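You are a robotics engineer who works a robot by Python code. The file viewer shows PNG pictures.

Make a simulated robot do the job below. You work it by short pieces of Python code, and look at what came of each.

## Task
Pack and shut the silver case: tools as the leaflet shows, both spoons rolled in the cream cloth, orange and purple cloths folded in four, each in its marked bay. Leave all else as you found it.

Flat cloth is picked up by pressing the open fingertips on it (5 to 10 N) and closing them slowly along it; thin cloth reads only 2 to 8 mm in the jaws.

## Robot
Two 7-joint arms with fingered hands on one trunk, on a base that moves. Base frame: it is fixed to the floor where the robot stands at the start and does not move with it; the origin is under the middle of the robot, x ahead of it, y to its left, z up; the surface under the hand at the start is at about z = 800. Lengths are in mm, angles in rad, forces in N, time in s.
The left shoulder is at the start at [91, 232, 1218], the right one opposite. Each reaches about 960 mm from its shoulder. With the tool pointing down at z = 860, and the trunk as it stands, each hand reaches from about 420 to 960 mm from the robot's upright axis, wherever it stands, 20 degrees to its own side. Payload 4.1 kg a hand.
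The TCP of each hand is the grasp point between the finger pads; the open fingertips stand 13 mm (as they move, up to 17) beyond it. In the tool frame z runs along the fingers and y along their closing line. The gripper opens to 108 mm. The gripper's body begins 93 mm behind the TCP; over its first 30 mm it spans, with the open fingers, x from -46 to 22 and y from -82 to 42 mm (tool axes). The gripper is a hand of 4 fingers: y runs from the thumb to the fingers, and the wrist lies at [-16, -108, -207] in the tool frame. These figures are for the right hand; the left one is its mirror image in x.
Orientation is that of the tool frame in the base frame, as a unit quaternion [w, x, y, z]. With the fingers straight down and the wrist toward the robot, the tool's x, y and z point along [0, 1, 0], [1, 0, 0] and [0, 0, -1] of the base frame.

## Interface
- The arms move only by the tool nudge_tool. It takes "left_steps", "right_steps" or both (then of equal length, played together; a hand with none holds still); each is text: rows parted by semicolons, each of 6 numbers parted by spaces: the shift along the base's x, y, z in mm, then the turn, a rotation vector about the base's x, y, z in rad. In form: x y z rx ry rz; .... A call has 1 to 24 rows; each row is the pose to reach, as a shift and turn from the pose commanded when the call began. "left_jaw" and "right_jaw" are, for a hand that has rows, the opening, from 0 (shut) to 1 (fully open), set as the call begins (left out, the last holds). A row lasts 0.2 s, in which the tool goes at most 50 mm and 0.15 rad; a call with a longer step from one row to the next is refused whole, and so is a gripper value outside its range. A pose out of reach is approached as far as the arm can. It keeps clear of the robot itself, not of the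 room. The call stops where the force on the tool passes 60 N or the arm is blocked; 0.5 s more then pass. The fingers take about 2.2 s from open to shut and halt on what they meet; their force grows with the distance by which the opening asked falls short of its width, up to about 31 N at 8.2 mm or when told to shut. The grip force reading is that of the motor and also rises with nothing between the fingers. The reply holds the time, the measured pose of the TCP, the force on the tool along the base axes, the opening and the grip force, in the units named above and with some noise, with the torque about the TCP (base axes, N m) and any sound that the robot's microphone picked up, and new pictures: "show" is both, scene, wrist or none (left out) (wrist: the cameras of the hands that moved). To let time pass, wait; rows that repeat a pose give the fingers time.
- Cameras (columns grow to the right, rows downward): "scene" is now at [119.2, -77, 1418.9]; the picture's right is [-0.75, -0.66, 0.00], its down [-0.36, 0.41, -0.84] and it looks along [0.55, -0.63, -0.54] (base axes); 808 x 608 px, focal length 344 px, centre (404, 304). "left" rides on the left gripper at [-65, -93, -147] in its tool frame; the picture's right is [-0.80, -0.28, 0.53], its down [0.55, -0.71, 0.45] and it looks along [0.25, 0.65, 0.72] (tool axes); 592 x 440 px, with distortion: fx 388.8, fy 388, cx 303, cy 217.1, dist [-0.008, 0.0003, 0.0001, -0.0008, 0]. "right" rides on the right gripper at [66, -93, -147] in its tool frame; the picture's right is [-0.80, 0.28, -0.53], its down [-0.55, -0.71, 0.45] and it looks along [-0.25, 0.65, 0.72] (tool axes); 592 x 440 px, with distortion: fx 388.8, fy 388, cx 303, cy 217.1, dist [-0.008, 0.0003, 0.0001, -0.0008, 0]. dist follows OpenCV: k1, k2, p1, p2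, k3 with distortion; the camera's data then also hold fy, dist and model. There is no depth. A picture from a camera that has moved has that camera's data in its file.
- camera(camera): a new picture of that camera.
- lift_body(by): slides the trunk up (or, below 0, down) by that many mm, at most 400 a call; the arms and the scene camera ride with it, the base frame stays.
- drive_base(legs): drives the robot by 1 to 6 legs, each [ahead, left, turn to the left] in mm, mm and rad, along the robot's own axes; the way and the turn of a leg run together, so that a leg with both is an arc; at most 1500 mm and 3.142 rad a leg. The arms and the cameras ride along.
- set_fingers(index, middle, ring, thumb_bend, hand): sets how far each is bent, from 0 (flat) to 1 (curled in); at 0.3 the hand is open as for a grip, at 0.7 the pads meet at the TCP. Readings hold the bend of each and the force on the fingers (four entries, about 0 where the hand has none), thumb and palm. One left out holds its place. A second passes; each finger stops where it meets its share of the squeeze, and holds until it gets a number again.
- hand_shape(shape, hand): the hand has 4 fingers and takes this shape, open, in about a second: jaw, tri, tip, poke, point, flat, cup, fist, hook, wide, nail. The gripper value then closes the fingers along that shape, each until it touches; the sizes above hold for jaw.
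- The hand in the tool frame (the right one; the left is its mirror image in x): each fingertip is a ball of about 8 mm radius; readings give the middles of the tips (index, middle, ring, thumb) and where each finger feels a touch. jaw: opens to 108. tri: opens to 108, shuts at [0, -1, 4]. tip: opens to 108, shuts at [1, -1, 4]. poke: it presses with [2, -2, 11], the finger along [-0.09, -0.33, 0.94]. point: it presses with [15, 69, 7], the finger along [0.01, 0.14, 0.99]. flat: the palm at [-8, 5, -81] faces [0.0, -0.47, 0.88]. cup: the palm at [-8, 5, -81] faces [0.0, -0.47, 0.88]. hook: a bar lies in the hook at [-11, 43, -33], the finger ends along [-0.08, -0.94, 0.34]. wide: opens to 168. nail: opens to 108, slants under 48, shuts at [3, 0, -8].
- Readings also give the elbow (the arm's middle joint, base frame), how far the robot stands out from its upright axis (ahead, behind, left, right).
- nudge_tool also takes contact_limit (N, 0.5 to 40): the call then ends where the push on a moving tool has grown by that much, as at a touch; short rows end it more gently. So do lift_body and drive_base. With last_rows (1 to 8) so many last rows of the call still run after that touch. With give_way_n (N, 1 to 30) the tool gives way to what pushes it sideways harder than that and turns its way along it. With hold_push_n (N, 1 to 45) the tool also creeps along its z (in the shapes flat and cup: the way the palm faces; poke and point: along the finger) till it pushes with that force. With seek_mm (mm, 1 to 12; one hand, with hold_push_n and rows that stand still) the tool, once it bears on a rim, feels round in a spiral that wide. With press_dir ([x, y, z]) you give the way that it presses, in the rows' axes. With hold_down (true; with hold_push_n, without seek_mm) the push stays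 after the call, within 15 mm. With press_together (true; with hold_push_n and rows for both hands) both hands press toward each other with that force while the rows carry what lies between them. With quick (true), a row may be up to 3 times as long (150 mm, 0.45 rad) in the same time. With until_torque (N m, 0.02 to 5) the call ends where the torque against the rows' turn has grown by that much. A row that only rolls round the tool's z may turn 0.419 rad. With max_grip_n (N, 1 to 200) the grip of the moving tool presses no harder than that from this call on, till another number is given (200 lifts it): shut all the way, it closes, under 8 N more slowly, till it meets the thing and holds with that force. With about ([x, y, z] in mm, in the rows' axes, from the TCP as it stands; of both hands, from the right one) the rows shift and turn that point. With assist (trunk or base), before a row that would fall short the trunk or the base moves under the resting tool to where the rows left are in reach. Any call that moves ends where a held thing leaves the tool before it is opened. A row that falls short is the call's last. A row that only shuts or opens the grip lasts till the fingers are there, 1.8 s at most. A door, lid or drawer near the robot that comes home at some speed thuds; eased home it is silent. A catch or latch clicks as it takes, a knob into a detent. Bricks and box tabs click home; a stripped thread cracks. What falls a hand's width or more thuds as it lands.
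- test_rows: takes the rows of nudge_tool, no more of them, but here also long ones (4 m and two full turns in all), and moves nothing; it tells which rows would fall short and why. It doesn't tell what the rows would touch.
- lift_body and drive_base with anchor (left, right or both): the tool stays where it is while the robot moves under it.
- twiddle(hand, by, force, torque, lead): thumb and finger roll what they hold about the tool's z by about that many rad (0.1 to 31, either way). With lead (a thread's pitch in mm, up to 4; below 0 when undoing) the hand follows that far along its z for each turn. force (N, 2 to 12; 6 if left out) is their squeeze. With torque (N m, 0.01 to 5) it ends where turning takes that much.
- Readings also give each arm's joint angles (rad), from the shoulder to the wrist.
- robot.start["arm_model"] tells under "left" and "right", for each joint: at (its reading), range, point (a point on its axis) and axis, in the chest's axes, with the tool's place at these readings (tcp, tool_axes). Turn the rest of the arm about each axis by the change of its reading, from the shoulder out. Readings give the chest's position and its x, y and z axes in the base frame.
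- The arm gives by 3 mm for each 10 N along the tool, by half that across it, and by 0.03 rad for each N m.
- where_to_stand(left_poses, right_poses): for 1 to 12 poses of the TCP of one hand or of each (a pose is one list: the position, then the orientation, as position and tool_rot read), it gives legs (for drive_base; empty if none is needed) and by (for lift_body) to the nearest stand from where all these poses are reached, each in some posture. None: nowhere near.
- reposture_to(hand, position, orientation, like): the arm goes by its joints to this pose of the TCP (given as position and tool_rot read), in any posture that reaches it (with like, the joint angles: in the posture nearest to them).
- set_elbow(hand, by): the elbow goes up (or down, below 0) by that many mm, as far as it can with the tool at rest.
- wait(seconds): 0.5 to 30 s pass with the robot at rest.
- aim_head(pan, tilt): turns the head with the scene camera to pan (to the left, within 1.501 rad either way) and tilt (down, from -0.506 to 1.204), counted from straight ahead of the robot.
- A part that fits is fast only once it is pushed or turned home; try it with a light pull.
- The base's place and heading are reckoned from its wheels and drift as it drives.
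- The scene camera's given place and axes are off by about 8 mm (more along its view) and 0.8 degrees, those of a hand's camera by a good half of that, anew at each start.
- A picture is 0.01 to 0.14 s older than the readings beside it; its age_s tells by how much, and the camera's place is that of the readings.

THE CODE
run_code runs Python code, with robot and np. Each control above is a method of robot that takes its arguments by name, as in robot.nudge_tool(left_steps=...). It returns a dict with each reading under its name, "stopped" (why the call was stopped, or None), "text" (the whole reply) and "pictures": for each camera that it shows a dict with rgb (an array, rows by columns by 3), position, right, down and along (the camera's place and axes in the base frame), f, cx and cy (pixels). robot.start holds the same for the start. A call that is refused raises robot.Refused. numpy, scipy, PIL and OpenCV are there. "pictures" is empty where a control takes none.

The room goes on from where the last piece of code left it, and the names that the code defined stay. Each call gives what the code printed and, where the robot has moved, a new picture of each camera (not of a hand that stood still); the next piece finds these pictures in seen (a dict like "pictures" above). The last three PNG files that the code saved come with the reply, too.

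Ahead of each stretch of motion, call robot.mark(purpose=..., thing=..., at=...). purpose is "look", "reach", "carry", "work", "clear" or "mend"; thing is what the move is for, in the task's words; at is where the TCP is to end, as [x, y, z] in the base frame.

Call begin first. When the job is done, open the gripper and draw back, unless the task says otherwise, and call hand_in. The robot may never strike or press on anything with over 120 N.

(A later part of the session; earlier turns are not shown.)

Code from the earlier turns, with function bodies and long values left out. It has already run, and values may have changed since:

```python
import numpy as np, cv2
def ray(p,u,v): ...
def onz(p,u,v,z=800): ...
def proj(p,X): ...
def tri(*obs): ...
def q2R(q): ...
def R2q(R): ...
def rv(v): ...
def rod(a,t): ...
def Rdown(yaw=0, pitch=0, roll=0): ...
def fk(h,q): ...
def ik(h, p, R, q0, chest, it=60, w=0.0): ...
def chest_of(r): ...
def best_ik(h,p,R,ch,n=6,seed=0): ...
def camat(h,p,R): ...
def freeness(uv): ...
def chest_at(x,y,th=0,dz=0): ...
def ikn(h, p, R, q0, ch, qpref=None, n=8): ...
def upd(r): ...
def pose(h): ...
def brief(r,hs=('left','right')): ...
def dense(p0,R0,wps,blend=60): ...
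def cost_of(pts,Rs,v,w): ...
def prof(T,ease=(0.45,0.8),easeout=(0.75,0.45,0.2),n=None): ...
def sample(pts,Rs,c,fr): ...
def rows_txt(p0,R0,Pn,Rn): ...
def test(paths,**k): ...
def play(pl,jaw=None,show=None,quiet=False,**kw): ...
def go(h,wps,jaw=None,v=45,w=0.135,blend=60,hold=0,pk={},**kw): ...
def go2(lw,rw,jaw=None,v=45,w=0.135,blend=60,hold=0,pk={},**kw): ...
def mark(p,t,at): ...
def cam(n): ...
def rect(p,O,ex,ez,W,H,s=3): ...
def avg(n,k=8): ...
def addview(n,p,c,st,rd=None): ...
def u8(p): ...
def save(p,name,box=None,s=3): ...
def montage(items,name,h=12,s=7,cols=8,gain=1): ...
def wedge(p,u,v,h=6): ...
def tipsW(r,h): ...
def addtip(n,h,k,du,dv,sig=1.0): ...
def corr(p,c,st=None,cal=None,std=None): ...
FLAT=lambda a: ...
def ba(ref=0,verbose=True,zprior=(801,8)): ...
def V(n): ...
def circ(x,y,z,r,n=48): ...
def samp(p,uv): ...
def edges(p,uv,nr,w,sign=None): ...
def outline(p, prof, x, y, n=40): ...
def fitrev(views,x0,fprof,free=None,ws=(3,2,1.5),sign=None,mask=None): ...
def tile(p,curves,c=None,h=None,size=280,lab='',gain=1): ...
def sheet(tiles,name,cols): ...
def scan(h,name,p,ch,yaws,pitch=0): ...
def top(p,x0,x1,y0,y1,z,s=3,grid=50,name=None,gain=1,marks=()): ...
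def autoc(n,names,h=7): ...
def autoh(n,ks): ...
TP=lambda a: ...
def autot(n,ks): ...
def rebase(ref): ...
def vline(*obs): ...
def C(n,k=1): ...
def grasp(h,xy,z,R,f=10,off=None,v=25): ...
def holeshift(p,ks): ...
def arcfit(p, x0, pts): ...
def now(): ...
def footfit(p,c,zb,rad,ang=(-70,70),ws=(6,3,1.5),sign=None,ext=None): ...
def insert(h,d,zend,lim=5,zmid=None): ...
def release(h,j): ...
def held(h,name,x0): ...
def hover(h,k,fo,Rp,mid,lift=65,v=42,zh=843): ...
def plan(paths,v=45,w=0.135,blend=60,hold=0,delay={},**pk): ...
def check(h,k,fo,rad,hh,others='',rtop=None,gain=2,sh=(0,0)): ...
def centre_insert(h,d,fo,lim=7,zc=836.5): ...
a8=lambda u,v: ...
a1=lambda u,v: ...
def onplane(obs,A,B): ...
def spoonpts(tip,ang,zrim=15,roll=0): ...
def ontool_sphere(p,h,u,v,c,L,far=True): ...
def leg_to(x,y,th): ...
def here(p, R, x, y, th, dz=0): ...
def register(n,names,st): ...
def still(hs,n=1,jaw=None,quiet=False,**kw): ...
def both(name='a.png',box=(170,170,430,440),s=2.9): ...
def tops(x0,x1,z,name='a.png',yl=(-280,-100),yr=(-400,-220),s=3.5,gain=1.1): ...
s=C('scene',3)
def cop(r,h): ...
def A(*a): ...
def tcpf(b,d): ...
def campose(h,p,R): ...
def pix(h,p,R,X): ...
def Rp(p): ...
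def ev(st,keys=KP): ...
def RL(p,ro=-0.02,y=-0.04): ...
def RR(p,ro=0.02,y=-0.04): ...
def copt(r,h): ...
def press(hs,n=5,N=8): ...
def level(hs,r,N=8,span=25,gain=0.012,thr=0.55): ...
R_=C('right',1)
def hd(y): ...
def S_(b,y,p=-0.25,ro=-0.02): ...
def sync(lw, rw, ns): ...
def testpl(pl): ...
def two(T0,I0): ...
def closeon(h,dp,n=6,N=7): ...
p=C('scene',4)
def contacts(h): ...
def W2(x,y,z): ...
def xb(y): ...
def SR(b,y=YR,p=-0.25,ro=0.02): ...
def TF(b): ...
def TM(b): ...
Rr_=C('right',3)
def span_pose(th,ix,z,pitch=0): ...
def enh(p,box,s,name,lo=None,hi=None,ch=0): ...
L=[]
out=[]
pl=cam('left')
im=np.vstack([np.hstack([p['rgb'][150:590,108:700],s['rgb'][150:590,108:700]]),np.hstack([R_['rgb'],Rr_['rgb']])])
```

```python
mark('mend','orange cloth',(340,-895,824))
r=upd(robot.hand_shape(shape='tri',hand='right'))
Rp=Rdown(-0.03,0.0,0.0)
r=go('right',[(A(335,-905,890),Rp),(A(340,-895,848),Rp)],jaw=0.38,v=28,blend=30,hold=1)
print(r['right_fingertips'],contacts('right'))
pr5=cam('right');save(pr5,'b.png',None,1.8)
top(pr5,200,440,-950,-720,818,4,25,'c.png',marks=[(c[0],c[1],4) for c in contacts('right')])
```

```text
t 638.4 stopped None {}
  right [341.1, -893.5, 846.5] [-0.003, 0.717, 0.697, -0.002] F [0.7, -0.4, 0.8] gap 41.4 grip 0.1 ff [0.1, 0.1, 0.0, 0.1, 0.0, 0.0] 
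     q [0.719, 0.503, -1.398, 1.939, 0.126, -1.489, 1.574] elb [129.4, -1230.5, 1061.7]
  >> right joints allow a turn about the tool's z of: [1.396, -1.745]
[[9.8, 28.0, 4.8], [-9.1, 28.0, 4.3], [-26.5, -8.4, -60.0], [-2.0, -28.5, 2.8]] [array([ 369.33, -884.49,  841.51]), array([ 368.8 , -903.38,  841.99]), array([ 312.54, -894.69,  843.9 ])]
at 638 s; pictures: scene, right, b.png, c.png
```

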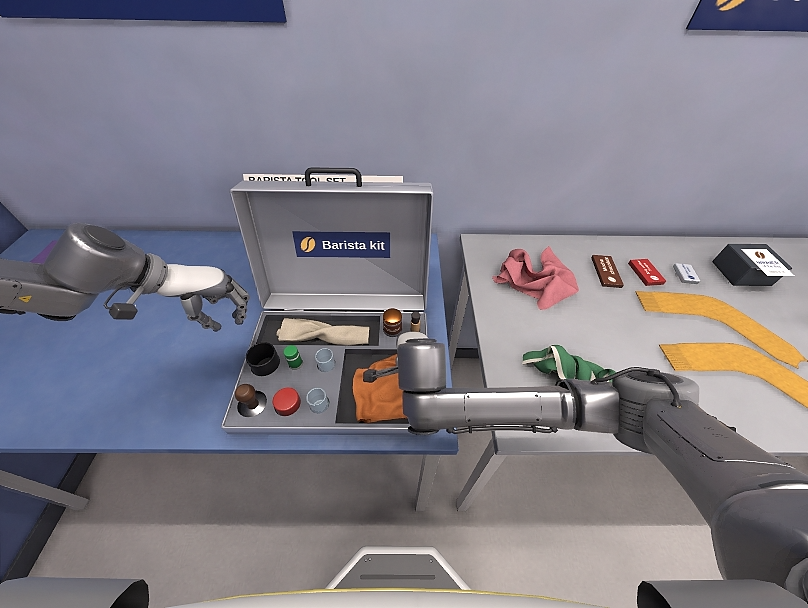

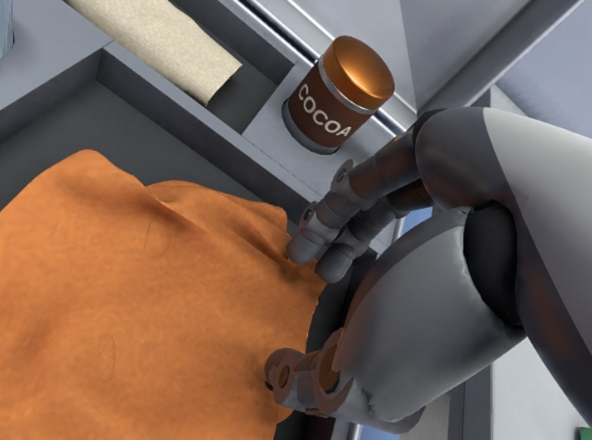

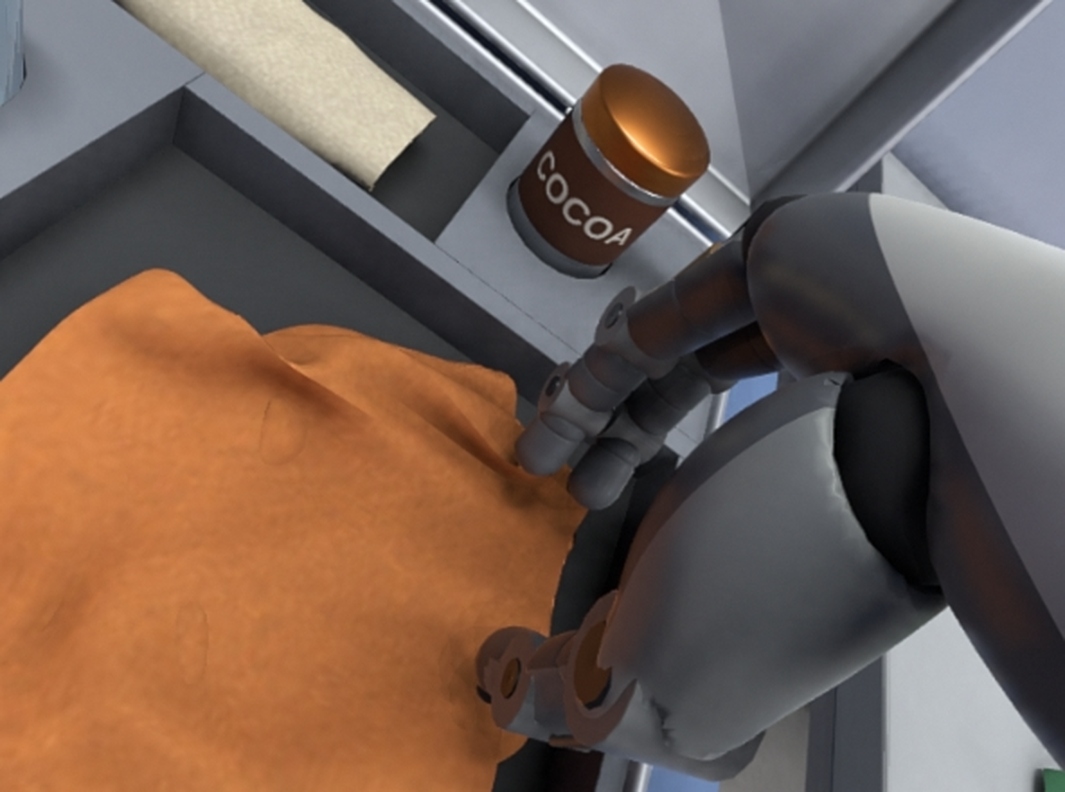

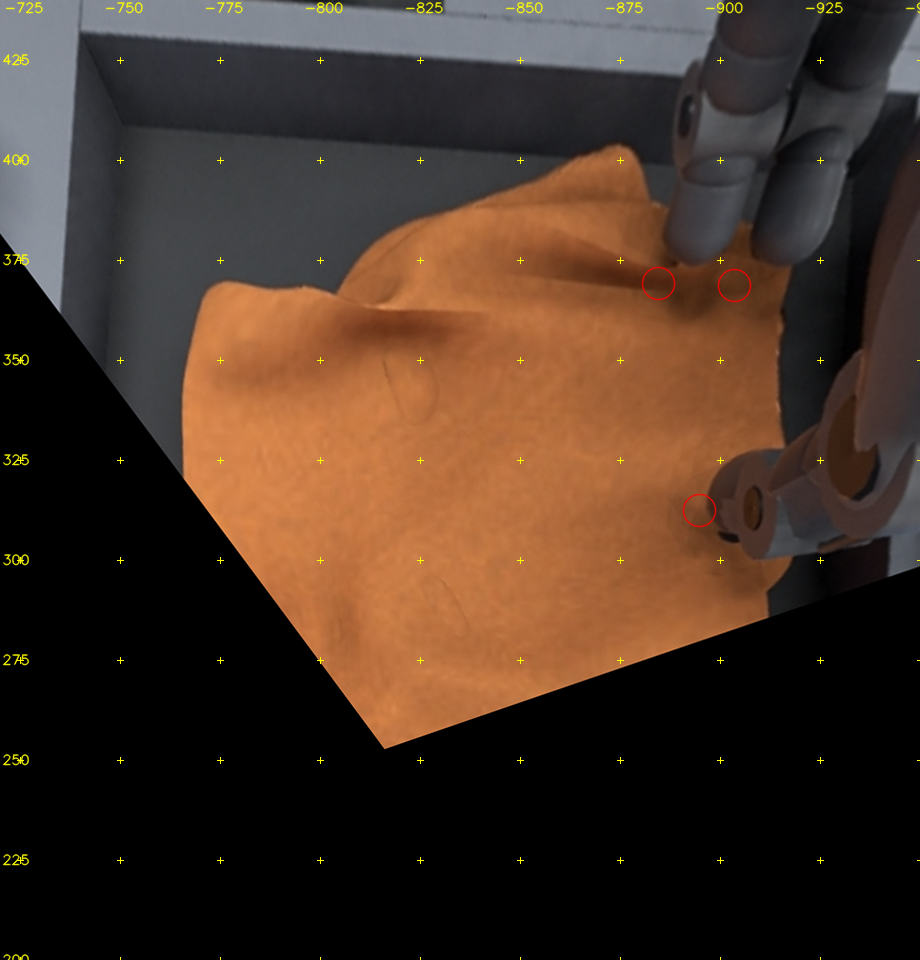

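```python
r=go('right',[(A(339,-895,825),Rdown(-0.03,0.005,0.0))],v=10,contact_limit=4)
r=press(('right',),3,8)
r=closeon('right',-0.015,8)
print(r['right_finger forces'])
pr5=cam('right');save(pr5,'b.png',(130,160,400,440),3.4)
```

```text
t 640.0 stopped None {}
  right [337.9, -895.1, 826.0] [0.005, 0.718, 0.696, 0.002] F [0.0, -0.3, 0.5] gap 41.4 grip 0.1 ff [0.1, 0.0, 0.1, 0.1, 0.1, 0.1] 
     q [0.689, 0.494, -1.419, 1.894, 0.072, -1.447, 1.585] elb [120.4, -1233.2, 1052.0]
  >> right joints allow a turn about the tool's z of: [0.873, -6.283]
right [338.2, -894.6, 823.6] [ 9.3 -2.2  7.3] [[8.8, 28.6, 3.7], [-8.9, 26.7, 3.5], [-26.5, -8.4, -60.0], [-2.0, -28.5, 2.8]]
643.2 [340.1, -895.3, 824.2] 0.0 30.6 [[10.1, 4.3, 5.0], [-9.4, 4.1, 4.3], [-26.5, -8.4, -60.0], [0.2, -11.6, 5.6]] [-10.1   1.5   8. ]
[0.1, 0.0, 0.0, 0.0, 0.1, 0.0]
at 643 s; pictures: scene, right, b.png
```

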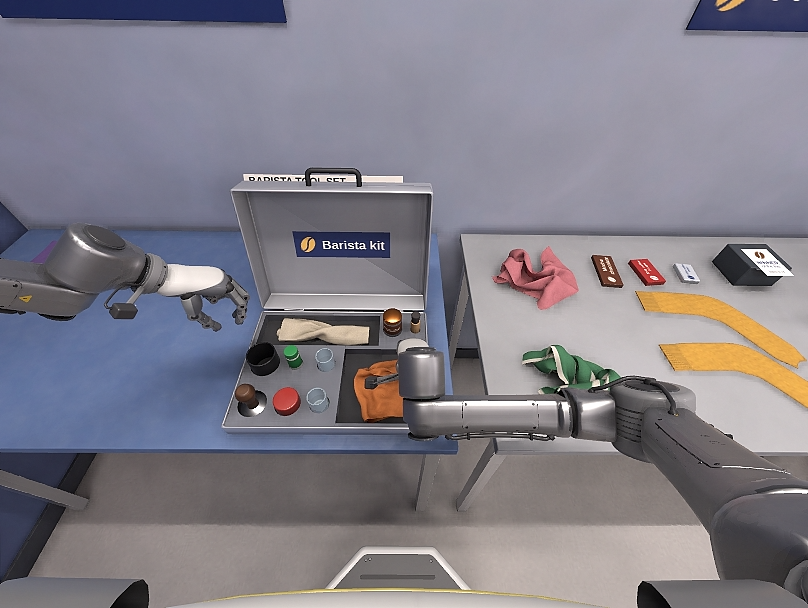

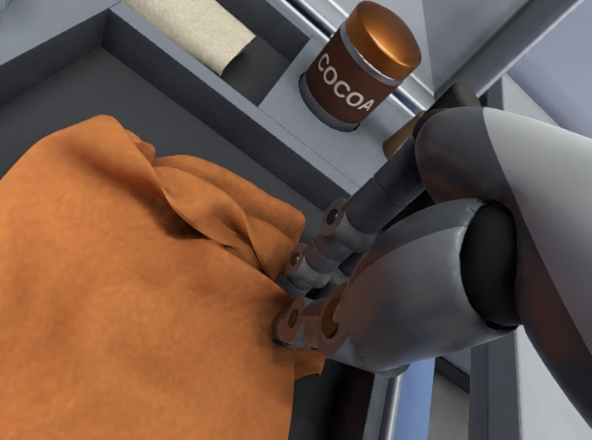

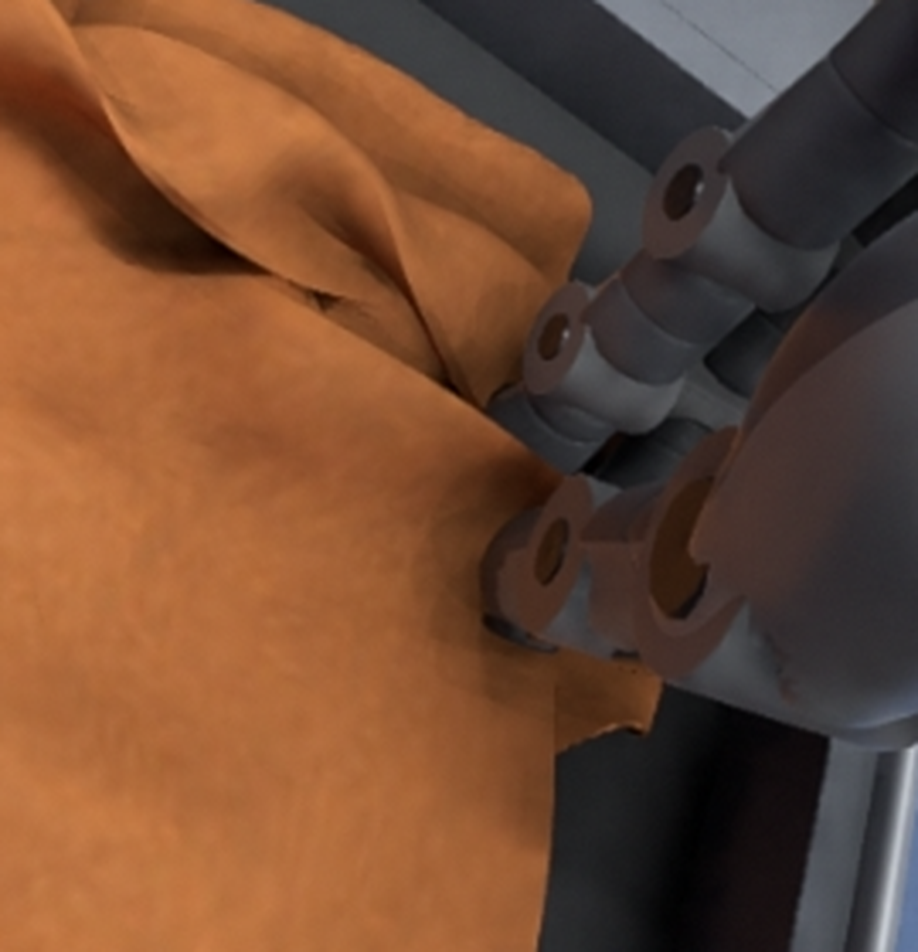

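```python
p0,R0=pose('right')
r=go('right',[(p0+A(0,0,14),R0)],jaw=0,v=6)
print(r['right_fingertips'])
r=go('right',[(A(335,-860,960),R0)],jaw=0,v=22)
print(r['right_fingertips'])
pr5=cam('right');save(pr5,'b.png',None,1.5)
save(cam('scene'),'a.png',(250,200,560,470),3)
save(cam('left'),'c.png',None,1.5)
```

```text
t 645.2 stopped None {}
  right [338.3, -897.1, 834.5] [-0.003, 0.719, 0.695, -0.004] F [1.0, 0.5, -0.1] gap 0.0 grip 31.5 ff [0.1, 0.1, 0.1, 0.0, 0.0, 0.0] 
     q [0.695, 0.497, -1.398, 1.916, 0.103, -1.471, 1.571] elb [122.0, -1230.7, 1052.9]
  >> right joints allow a turn about the tool's z of: [0.873, -1.745]
[[10.1, 4.3, 5.0], [-9.4, 4.1, 4.3], [-27.1, -3.6, -71.4], [1.2, -10.3, 4.8]]
t 647.5 stopped None {}
  right [334.3, -859.8, 961.3] [-0.003, 0.719, 0.695, -0.003] F [0.3, -0.7, -0.9] gap 0.0 grip 31.0 ff [0.1, 0.0, 0.0, 0.2, 0.0, 0.0] 
     q [0.836, 0.428, -1.267, 2.124, 0.278, -1.789, 1.545] elb [172.1, -1197.4, 1087.4]
  >> right joints allow a turn about the tool's z of: [0.349, -4.712]
[[10.1, 4.3, 5.0], [-9.4, 4.1, 4.3], [-27.1, -3.6, -71.4], [1.2, -10.3, 4.8]]
at 648 s; pictures: scene, right, b.png, a.png, c.png
```

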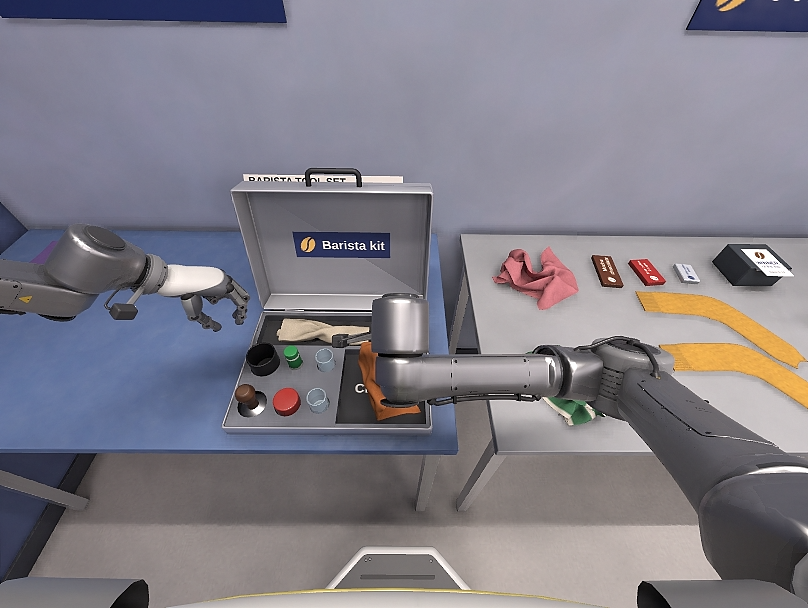

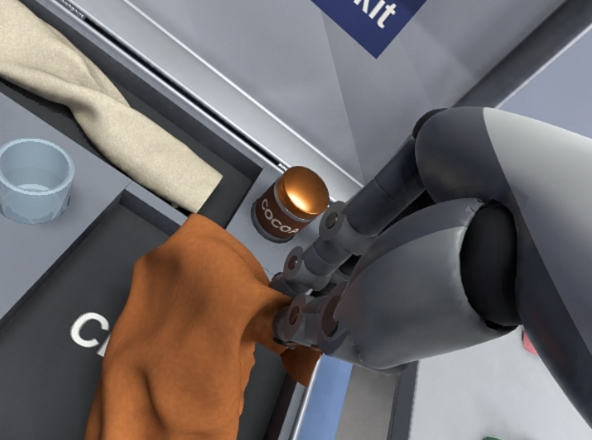

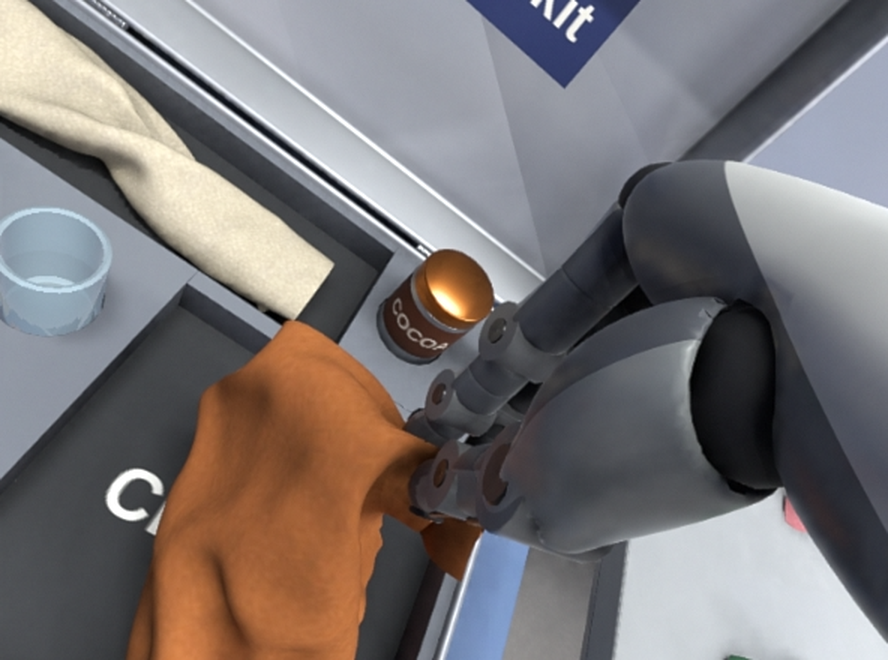

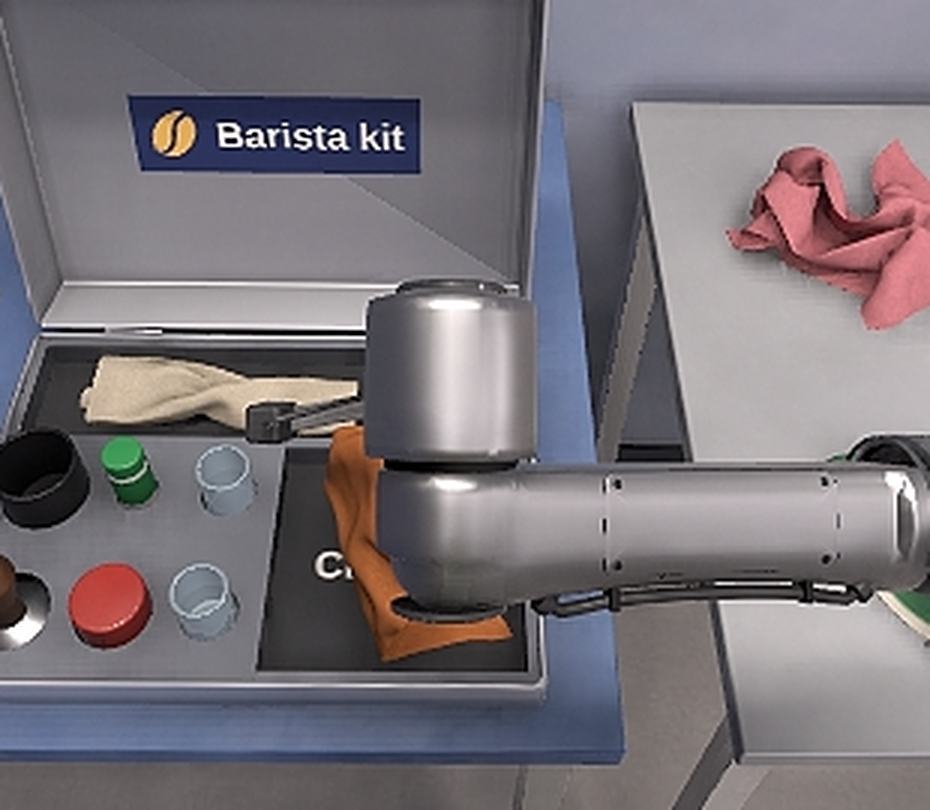

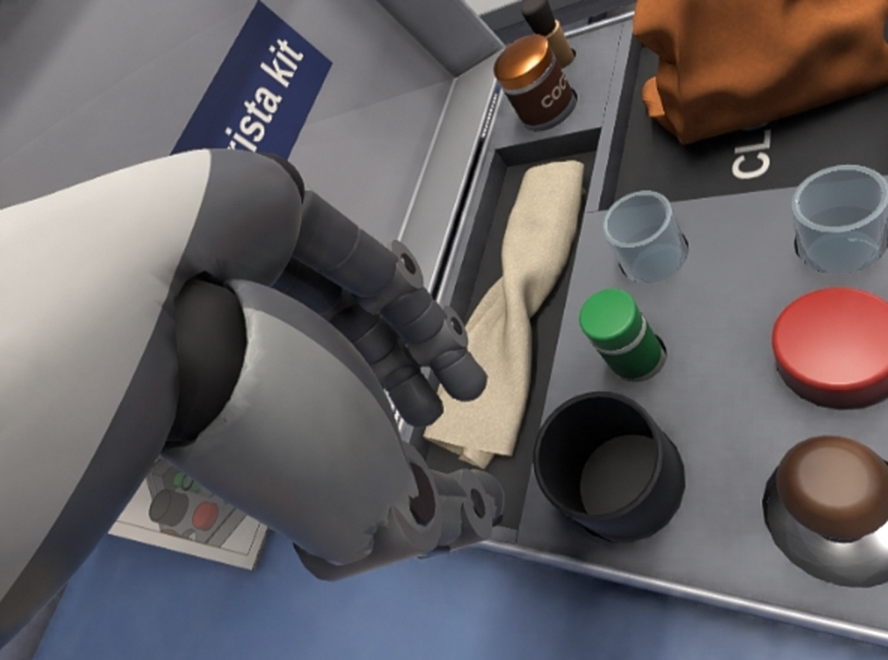

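```python
wps=[(A(338,-858,1050),Rdown(0.15,0.2,0)),(A(350,-850,1190),Rdown(0.55,0.6,0)),(A(362,-790,1225),Rdown(0.8,0.75,0))]
t=test({'right':wps},v=32,w=0.09)
if 'every row' in t['text']:
    mark('mend','orange cloth',(362,-790,1225))
    r=go('right',wps,jaw=0,v=32,w=0.09)
    print(r['right_fingertips'])
    save(cam('scene'),'a.png',(200,100,560,470),2.6)
    save(cam('left'),'c.png',None,1.5)
```

```text
15 rows; every row is in reach
t 651.1 stopped None {}
  right [363.4, -789.2, 1225.6] [0.139, 0.352, 0.861, 0.341] F [0.0, 0.2, 0.1] gap 0.0 grip 30.9 ff [0.0, 0.0, 0.1, 0.0, 0.0, 0.0] 
     q [1.019, 0.698, -1.117, 2.334, 0.059, -0.941, 1.192] elb [192.3, -1278.2, 1186.5]
  >> right joints allow a turn about the tool's z of: [1.222, -4.189]
[[10.1, 4.3, 5.0], [-9.4, 4.1, 4.3], [-27.1, -3.6, -71.4], [1.2, -10.3, 4.8]]
at 652 s; pictures: scene, right, a.png, c.png
```

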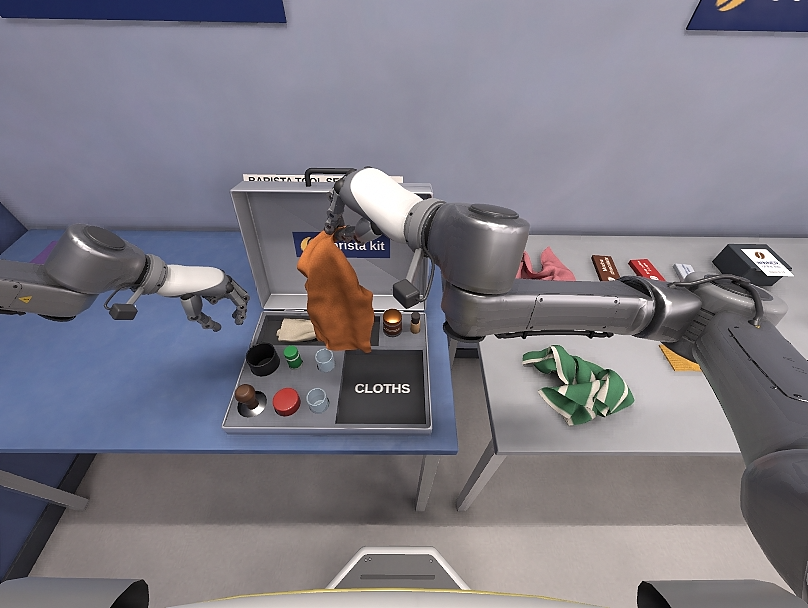

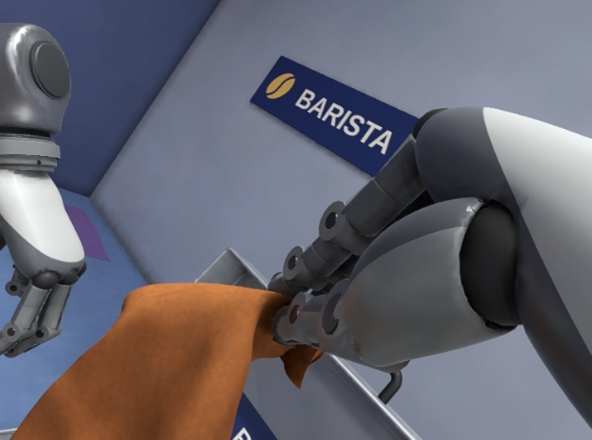

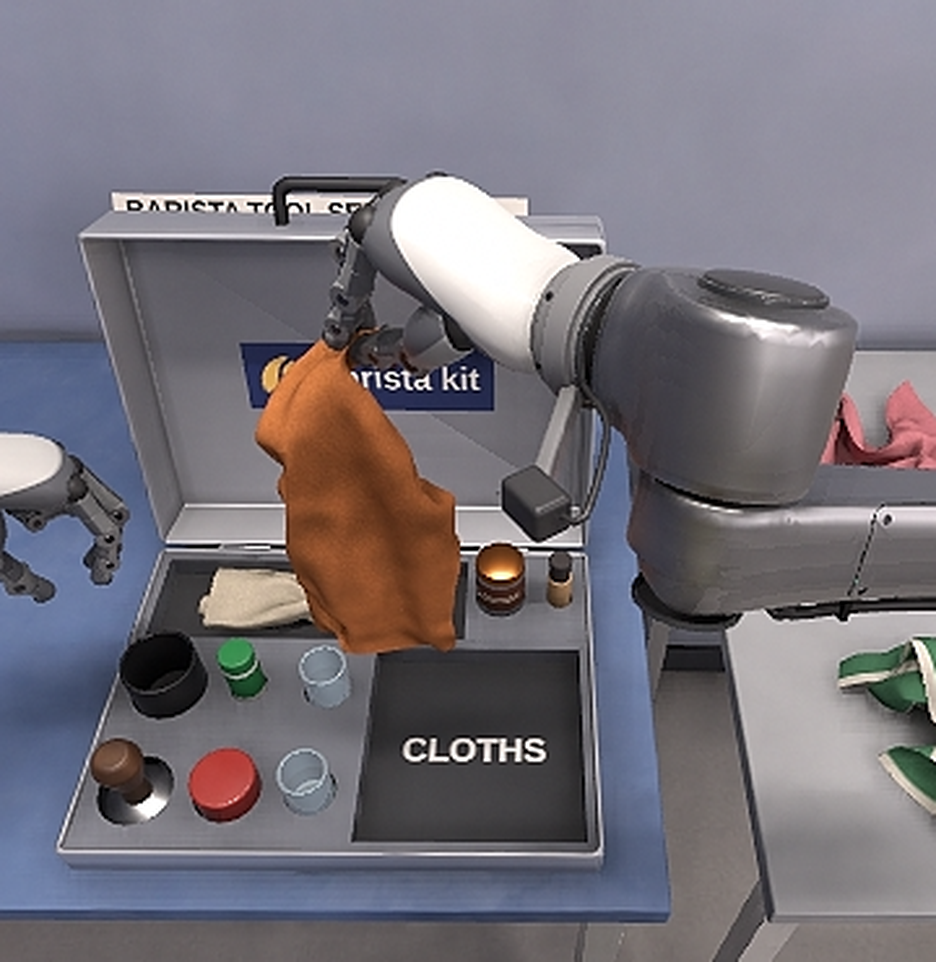

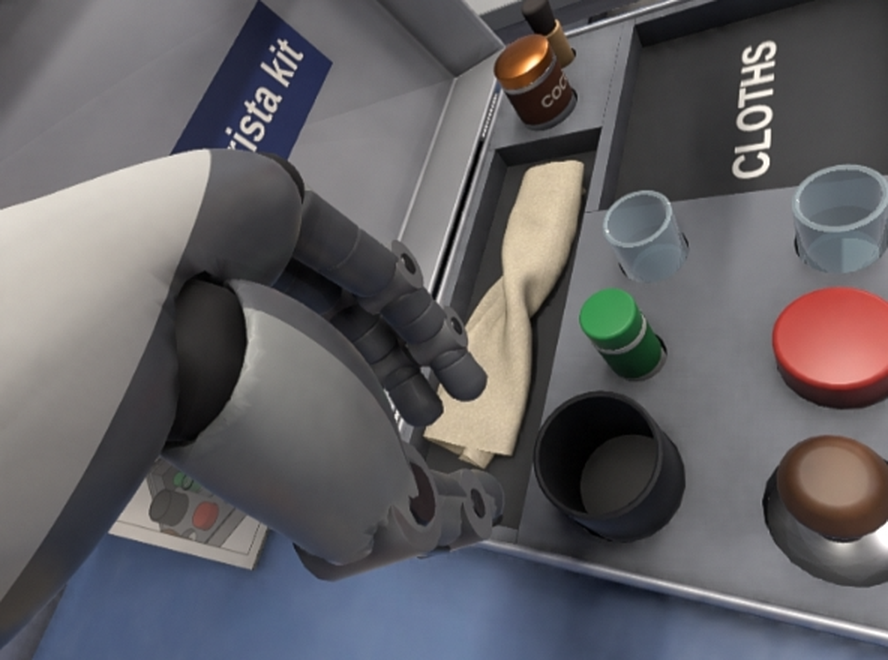

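```python
mark('mend','orange cloth',(393,-340,1225))
r=upd(robot.drive_base(legs=[[0,450,0]]))
brief(r);print(r['robot x, y, heading'],r['right_fingertips'])
ps=cam('scene');save(ps,'a.png',(200,100,560,470),2.6)
```

```text
t 655.1 stopped None {}
  left [429.7, -102.1, 988.5] [0.0, 0.963, 0.271, -0.01] F [0.3, -0.2, -0.1] gap 25.6 grip 0.1 ff [0.0, 0.1, 0.0, 0.1, 0.1, 0.0] 
     q [1.567, 1.443, -2.299, 1.834, -0.225, 0.265, 1.595] elb [170.4, 137.7, 1413.3]
  right [397.9, -350.1, 1224.3] [0.142, 0.359, 0.858, 0.339] F [-0.2, 0.6, 0.5] gap 0.0 grip 30.9 ff [0.0, 0.1, 0.0, 0.0, 0.0, 0.0] 
     q [1.018, 0.698, -1.115, 2.334, 0.059, -0.941, 1.194] elb [217.5, -834.4, 1189.2]
[-153.3, -395.0, -0.087] [[10.1, 4.3, 5.0], [-9.4, 4.1, 4.3], [-27.1, -3.6, -71.4], [1.2, -10.3, 4.8]]
at 655 s; pictures: scene, right, left, a.png
```

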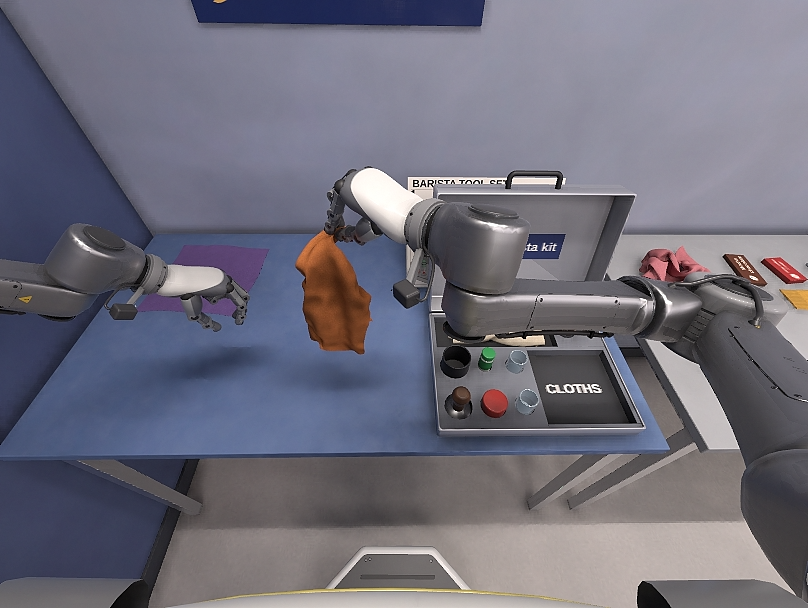

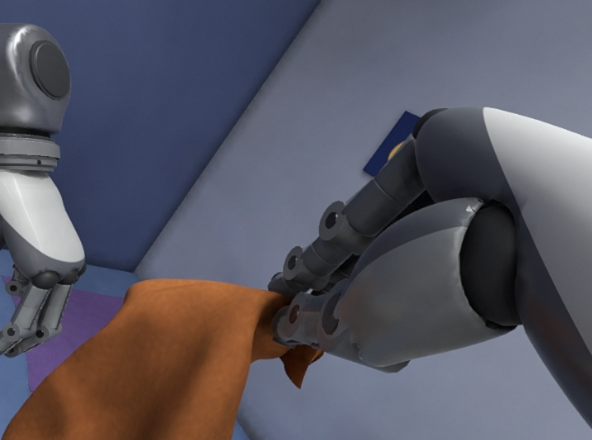

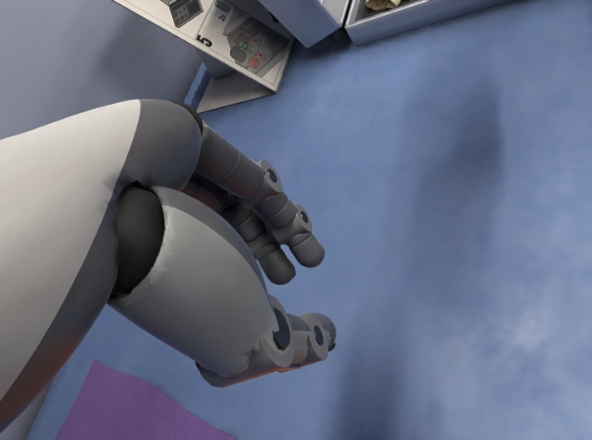

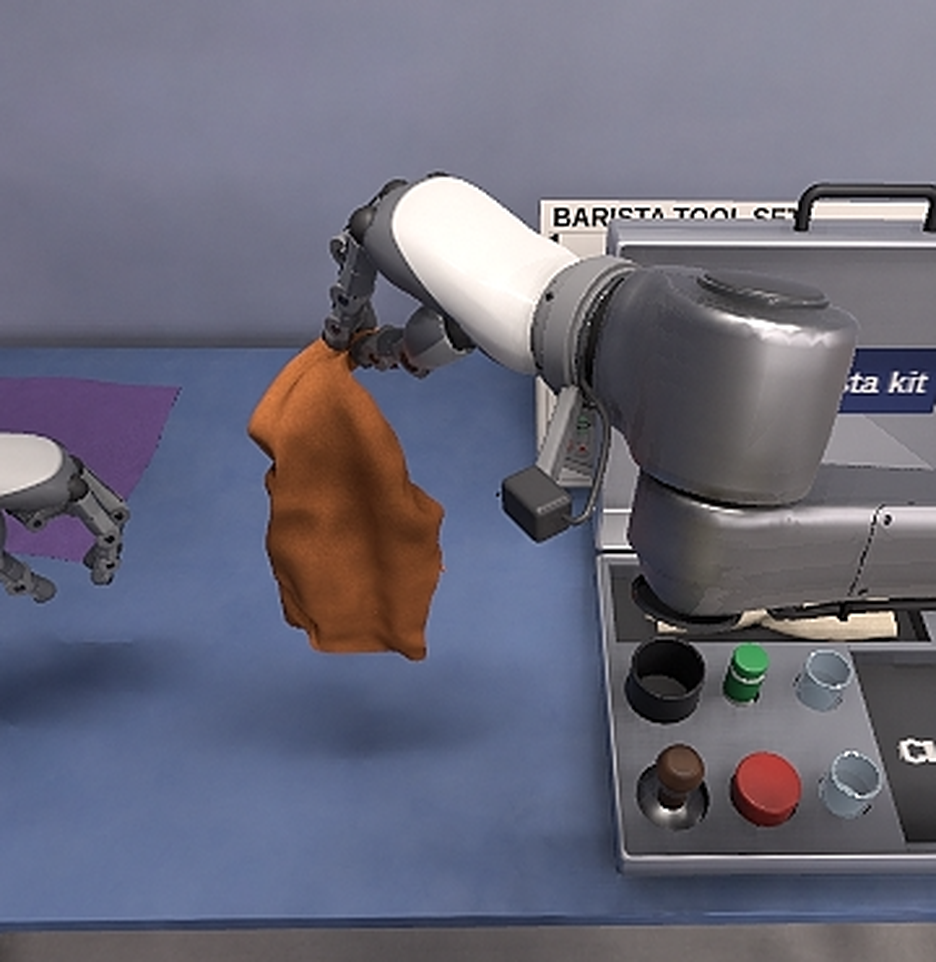

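```python
def onx(p,u,v,x):
    o,d=ray(p,u,v);return o+d*(x-o[0])/d[0]
for nm,(u,v) in dict(bulge=(250,428),A=(440,510),B=(420,657),bl=(315,648),l2=(268,540),pin=(335,345)).items():
    print(nm,[np.round(onx(ps,200+u/2.6,100+v/2.6,x)) for x in (340,390,440)])
pr=cam('right');print(tri((ps,200+250/2.6,100+428/2.6),(pr,128,295)))
for yaw,ro in ((0.3,-1.2),(0.7,-1.2),(0.0,-1.3)):
    test({'left':[(A(400,-110,1040),Rdown(-0.4,0,-0.5)),(A(390,-130,1090),Rdown(yaw,0,ro))]})
```

```text
bulge [array([ 340., -293., 1203.]), array([ 390., -277., 1158.]), array([ 440., -261., 1114.])]
A [array([ 340., -385., 1132.]), array([ 390., -382., 1078.]), array([ 440., -378., 1023.])]
B [array([ 340., -359.,  982.]), array([ 390., -353.,  906.]), array([ 440., -346.,  830.])]
bl [array([ 340., -290., 1002.]), array([ 390., -274.,  929.]), array([ 440., -257.,  855.])]
l2 [array([ 340., -283., 1116.]), array([ 390., -266., 1059.]), array([ 440., -248., 1002.])]
pin [array([ 340., -344., 1252.]), array([ 390., -335., 1214.]), array([ 440., -326., 1177.])]
(array([ 373.57, -281.64, 1170.4 ]), [2.0, 2.0])
16 rows; every row is in reach
18 rows; every row is in reach
15 rows; every row is in reach
at 658 s; pictures: scene
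```

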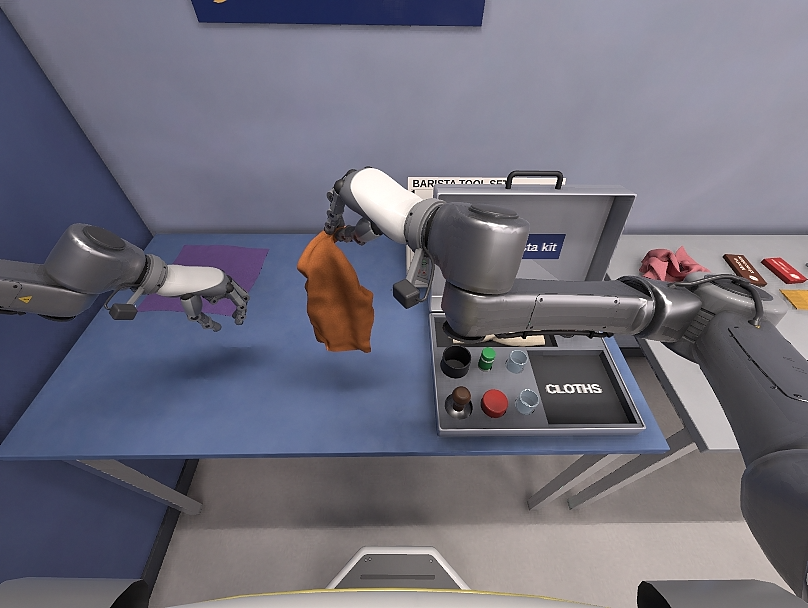

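```python
mark('mend','orange cloth',(400,-130,1050))
r=go('left',[(A(415,-105,1020),Rdown(-0.45,0,-0.6)),(A(400,-130,1050),Rdown(0.0,0,-1.35))],jaw=0.5,v=40)
pl=cam('left');ps=cam('scene');pr=cam('right')
save(pl,'b.png',None,1.8);save(ps,'a.png',(200,100,560,470),2.6)
```

```text
t 661.4 stopped None {}
  left [399.8, -128.9, 1050.7] [0.442, 0.551, 0.552, -0.443] F [-1.0, -0.8, -0.8] gap 52.6 grip 0.1 ff [0.0, 0.0, 0.0, 0.1, 0.0, 0.0] 
     q [0.81, 1.583, -1.662, 2.073, 1.176, 0.639, 1.407] elb [85.0, 194.9, 1334.6]
  >> left joints allow a turn about the tool's z of: [6.109, -0.698]
at 661 s; pictures: scene, left, b.png, a.png
```

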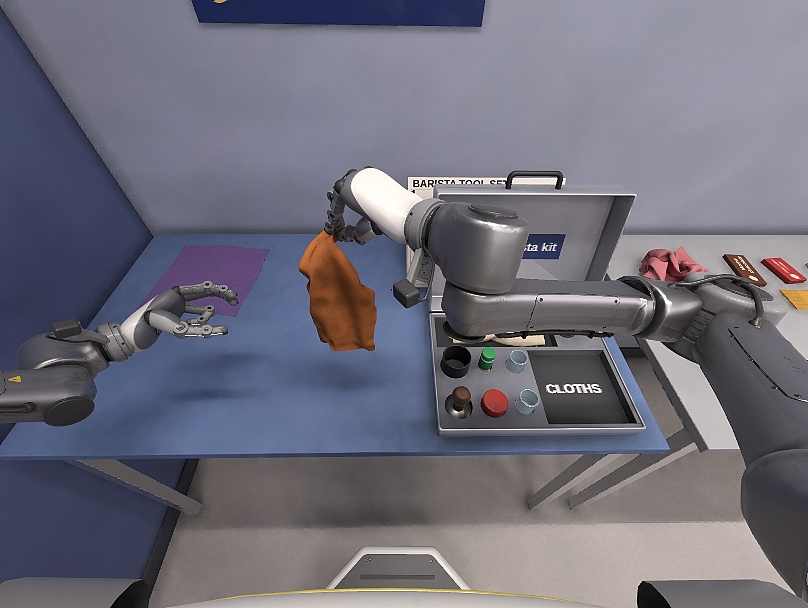

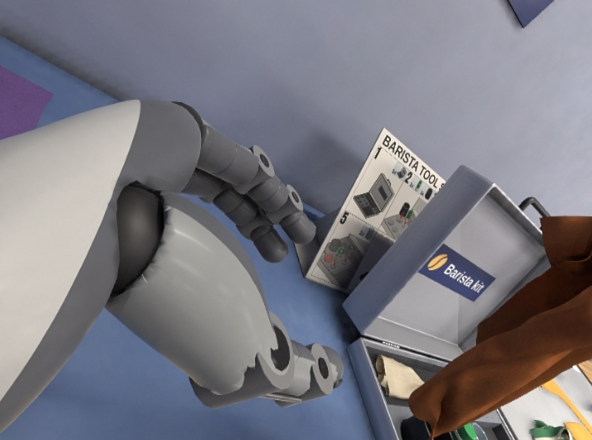

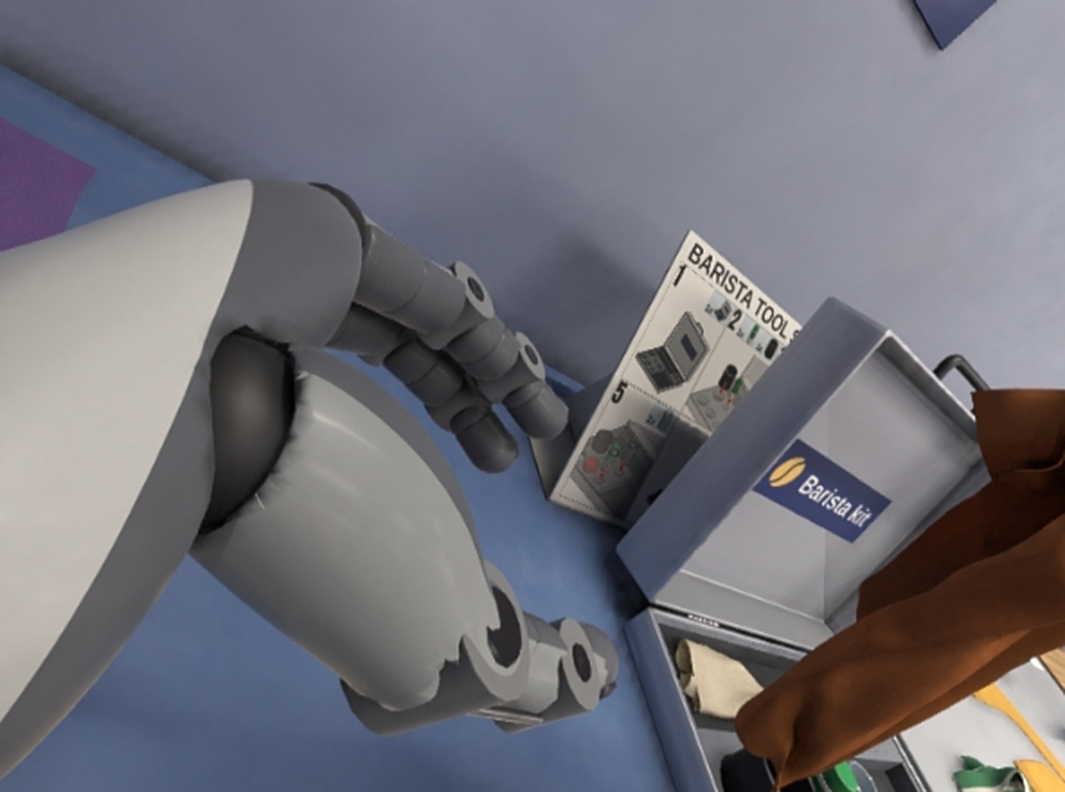

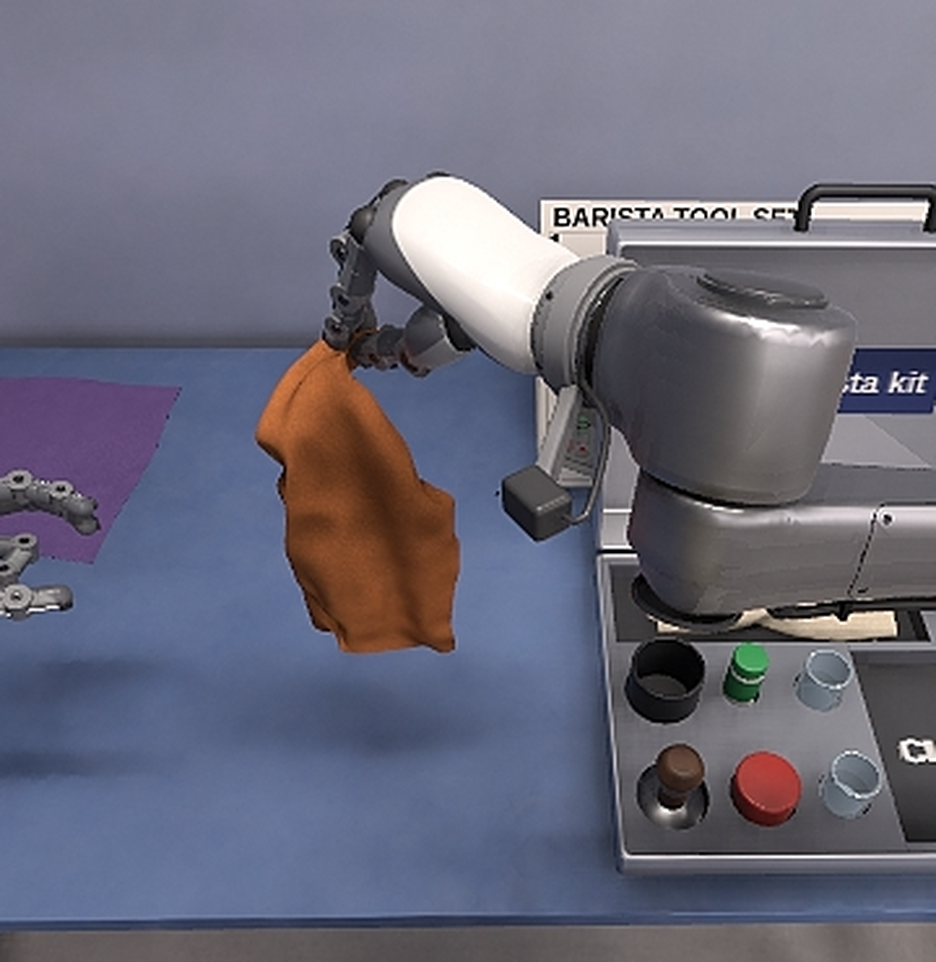

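```python
def ony(p,u,v,y):
    o,d=ray(p,u,v);return o+d*(y-o[1])/d[1]
pl=cam('left');ps=cam('scene');pr=cam('right')
save(pl,'b.png',(390,180,592,440),4)
im=np.array(pl['rgb'][180:440,390:592],float);save(255*(im/255)**0.6,'b.png',None,4)
for nm,(u,v) in dict(c=(541,217),mid=(478,326),bot=(409,398)).items():
    for y in (-270,-300,-330,-360,-390):
        X=ony(pl,u,v,y);print(nm,np.round(X),np.round((proj(ps,X)-[200,100])*2.6),np.round(proj(pr,X)))
save(ps,'a.png',(200,100,560,470),2.6);save(pr,'c.png',None,1.5)
```

```text
c [ 428. -270. 1149.] [250. 398.] [174. 314.]
c [ 441. -300. 1149.] [301. 382.] [214. 344.]
c [ 454. -330. 1149.] [350. 366.] [254. 376.]
c [ 467. -360. 1149.] [397. 350.] [295. 409.]
c [ 481. -390. 1150.] [443. 336.] [338. 442.]
mid [ 391. -270. 1075.] [270. 522.] [ 60. 411.]
mid [ 400. -300. 1067.] [319. 517.] [ 88. 459.]
mid [ 409. -330. 1059.] [367. 512.] [117. 511.]
mid [ 418. -360. 1051.] [412. 507.] [148. 565.]
mid [ 428. -390. 1043.] [455. 503.] [181. 622.]
bot [ 374. -270. 1006.] [289. 606.] [-33. 510.]
bot [ 381. -300.  990.] [336. 608.] [-18. 575.]
bot [ 389. -330.  974.] [381. 610.] [ -1. 644.]
bot [ 396. -360.  958.] [424. 611.] [ 16. 718.]
bot [ 403. -390.  943.] [464. 613.] [ 35. 797.]
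at 661 s; pictures: b.png, a.png, c.png
```

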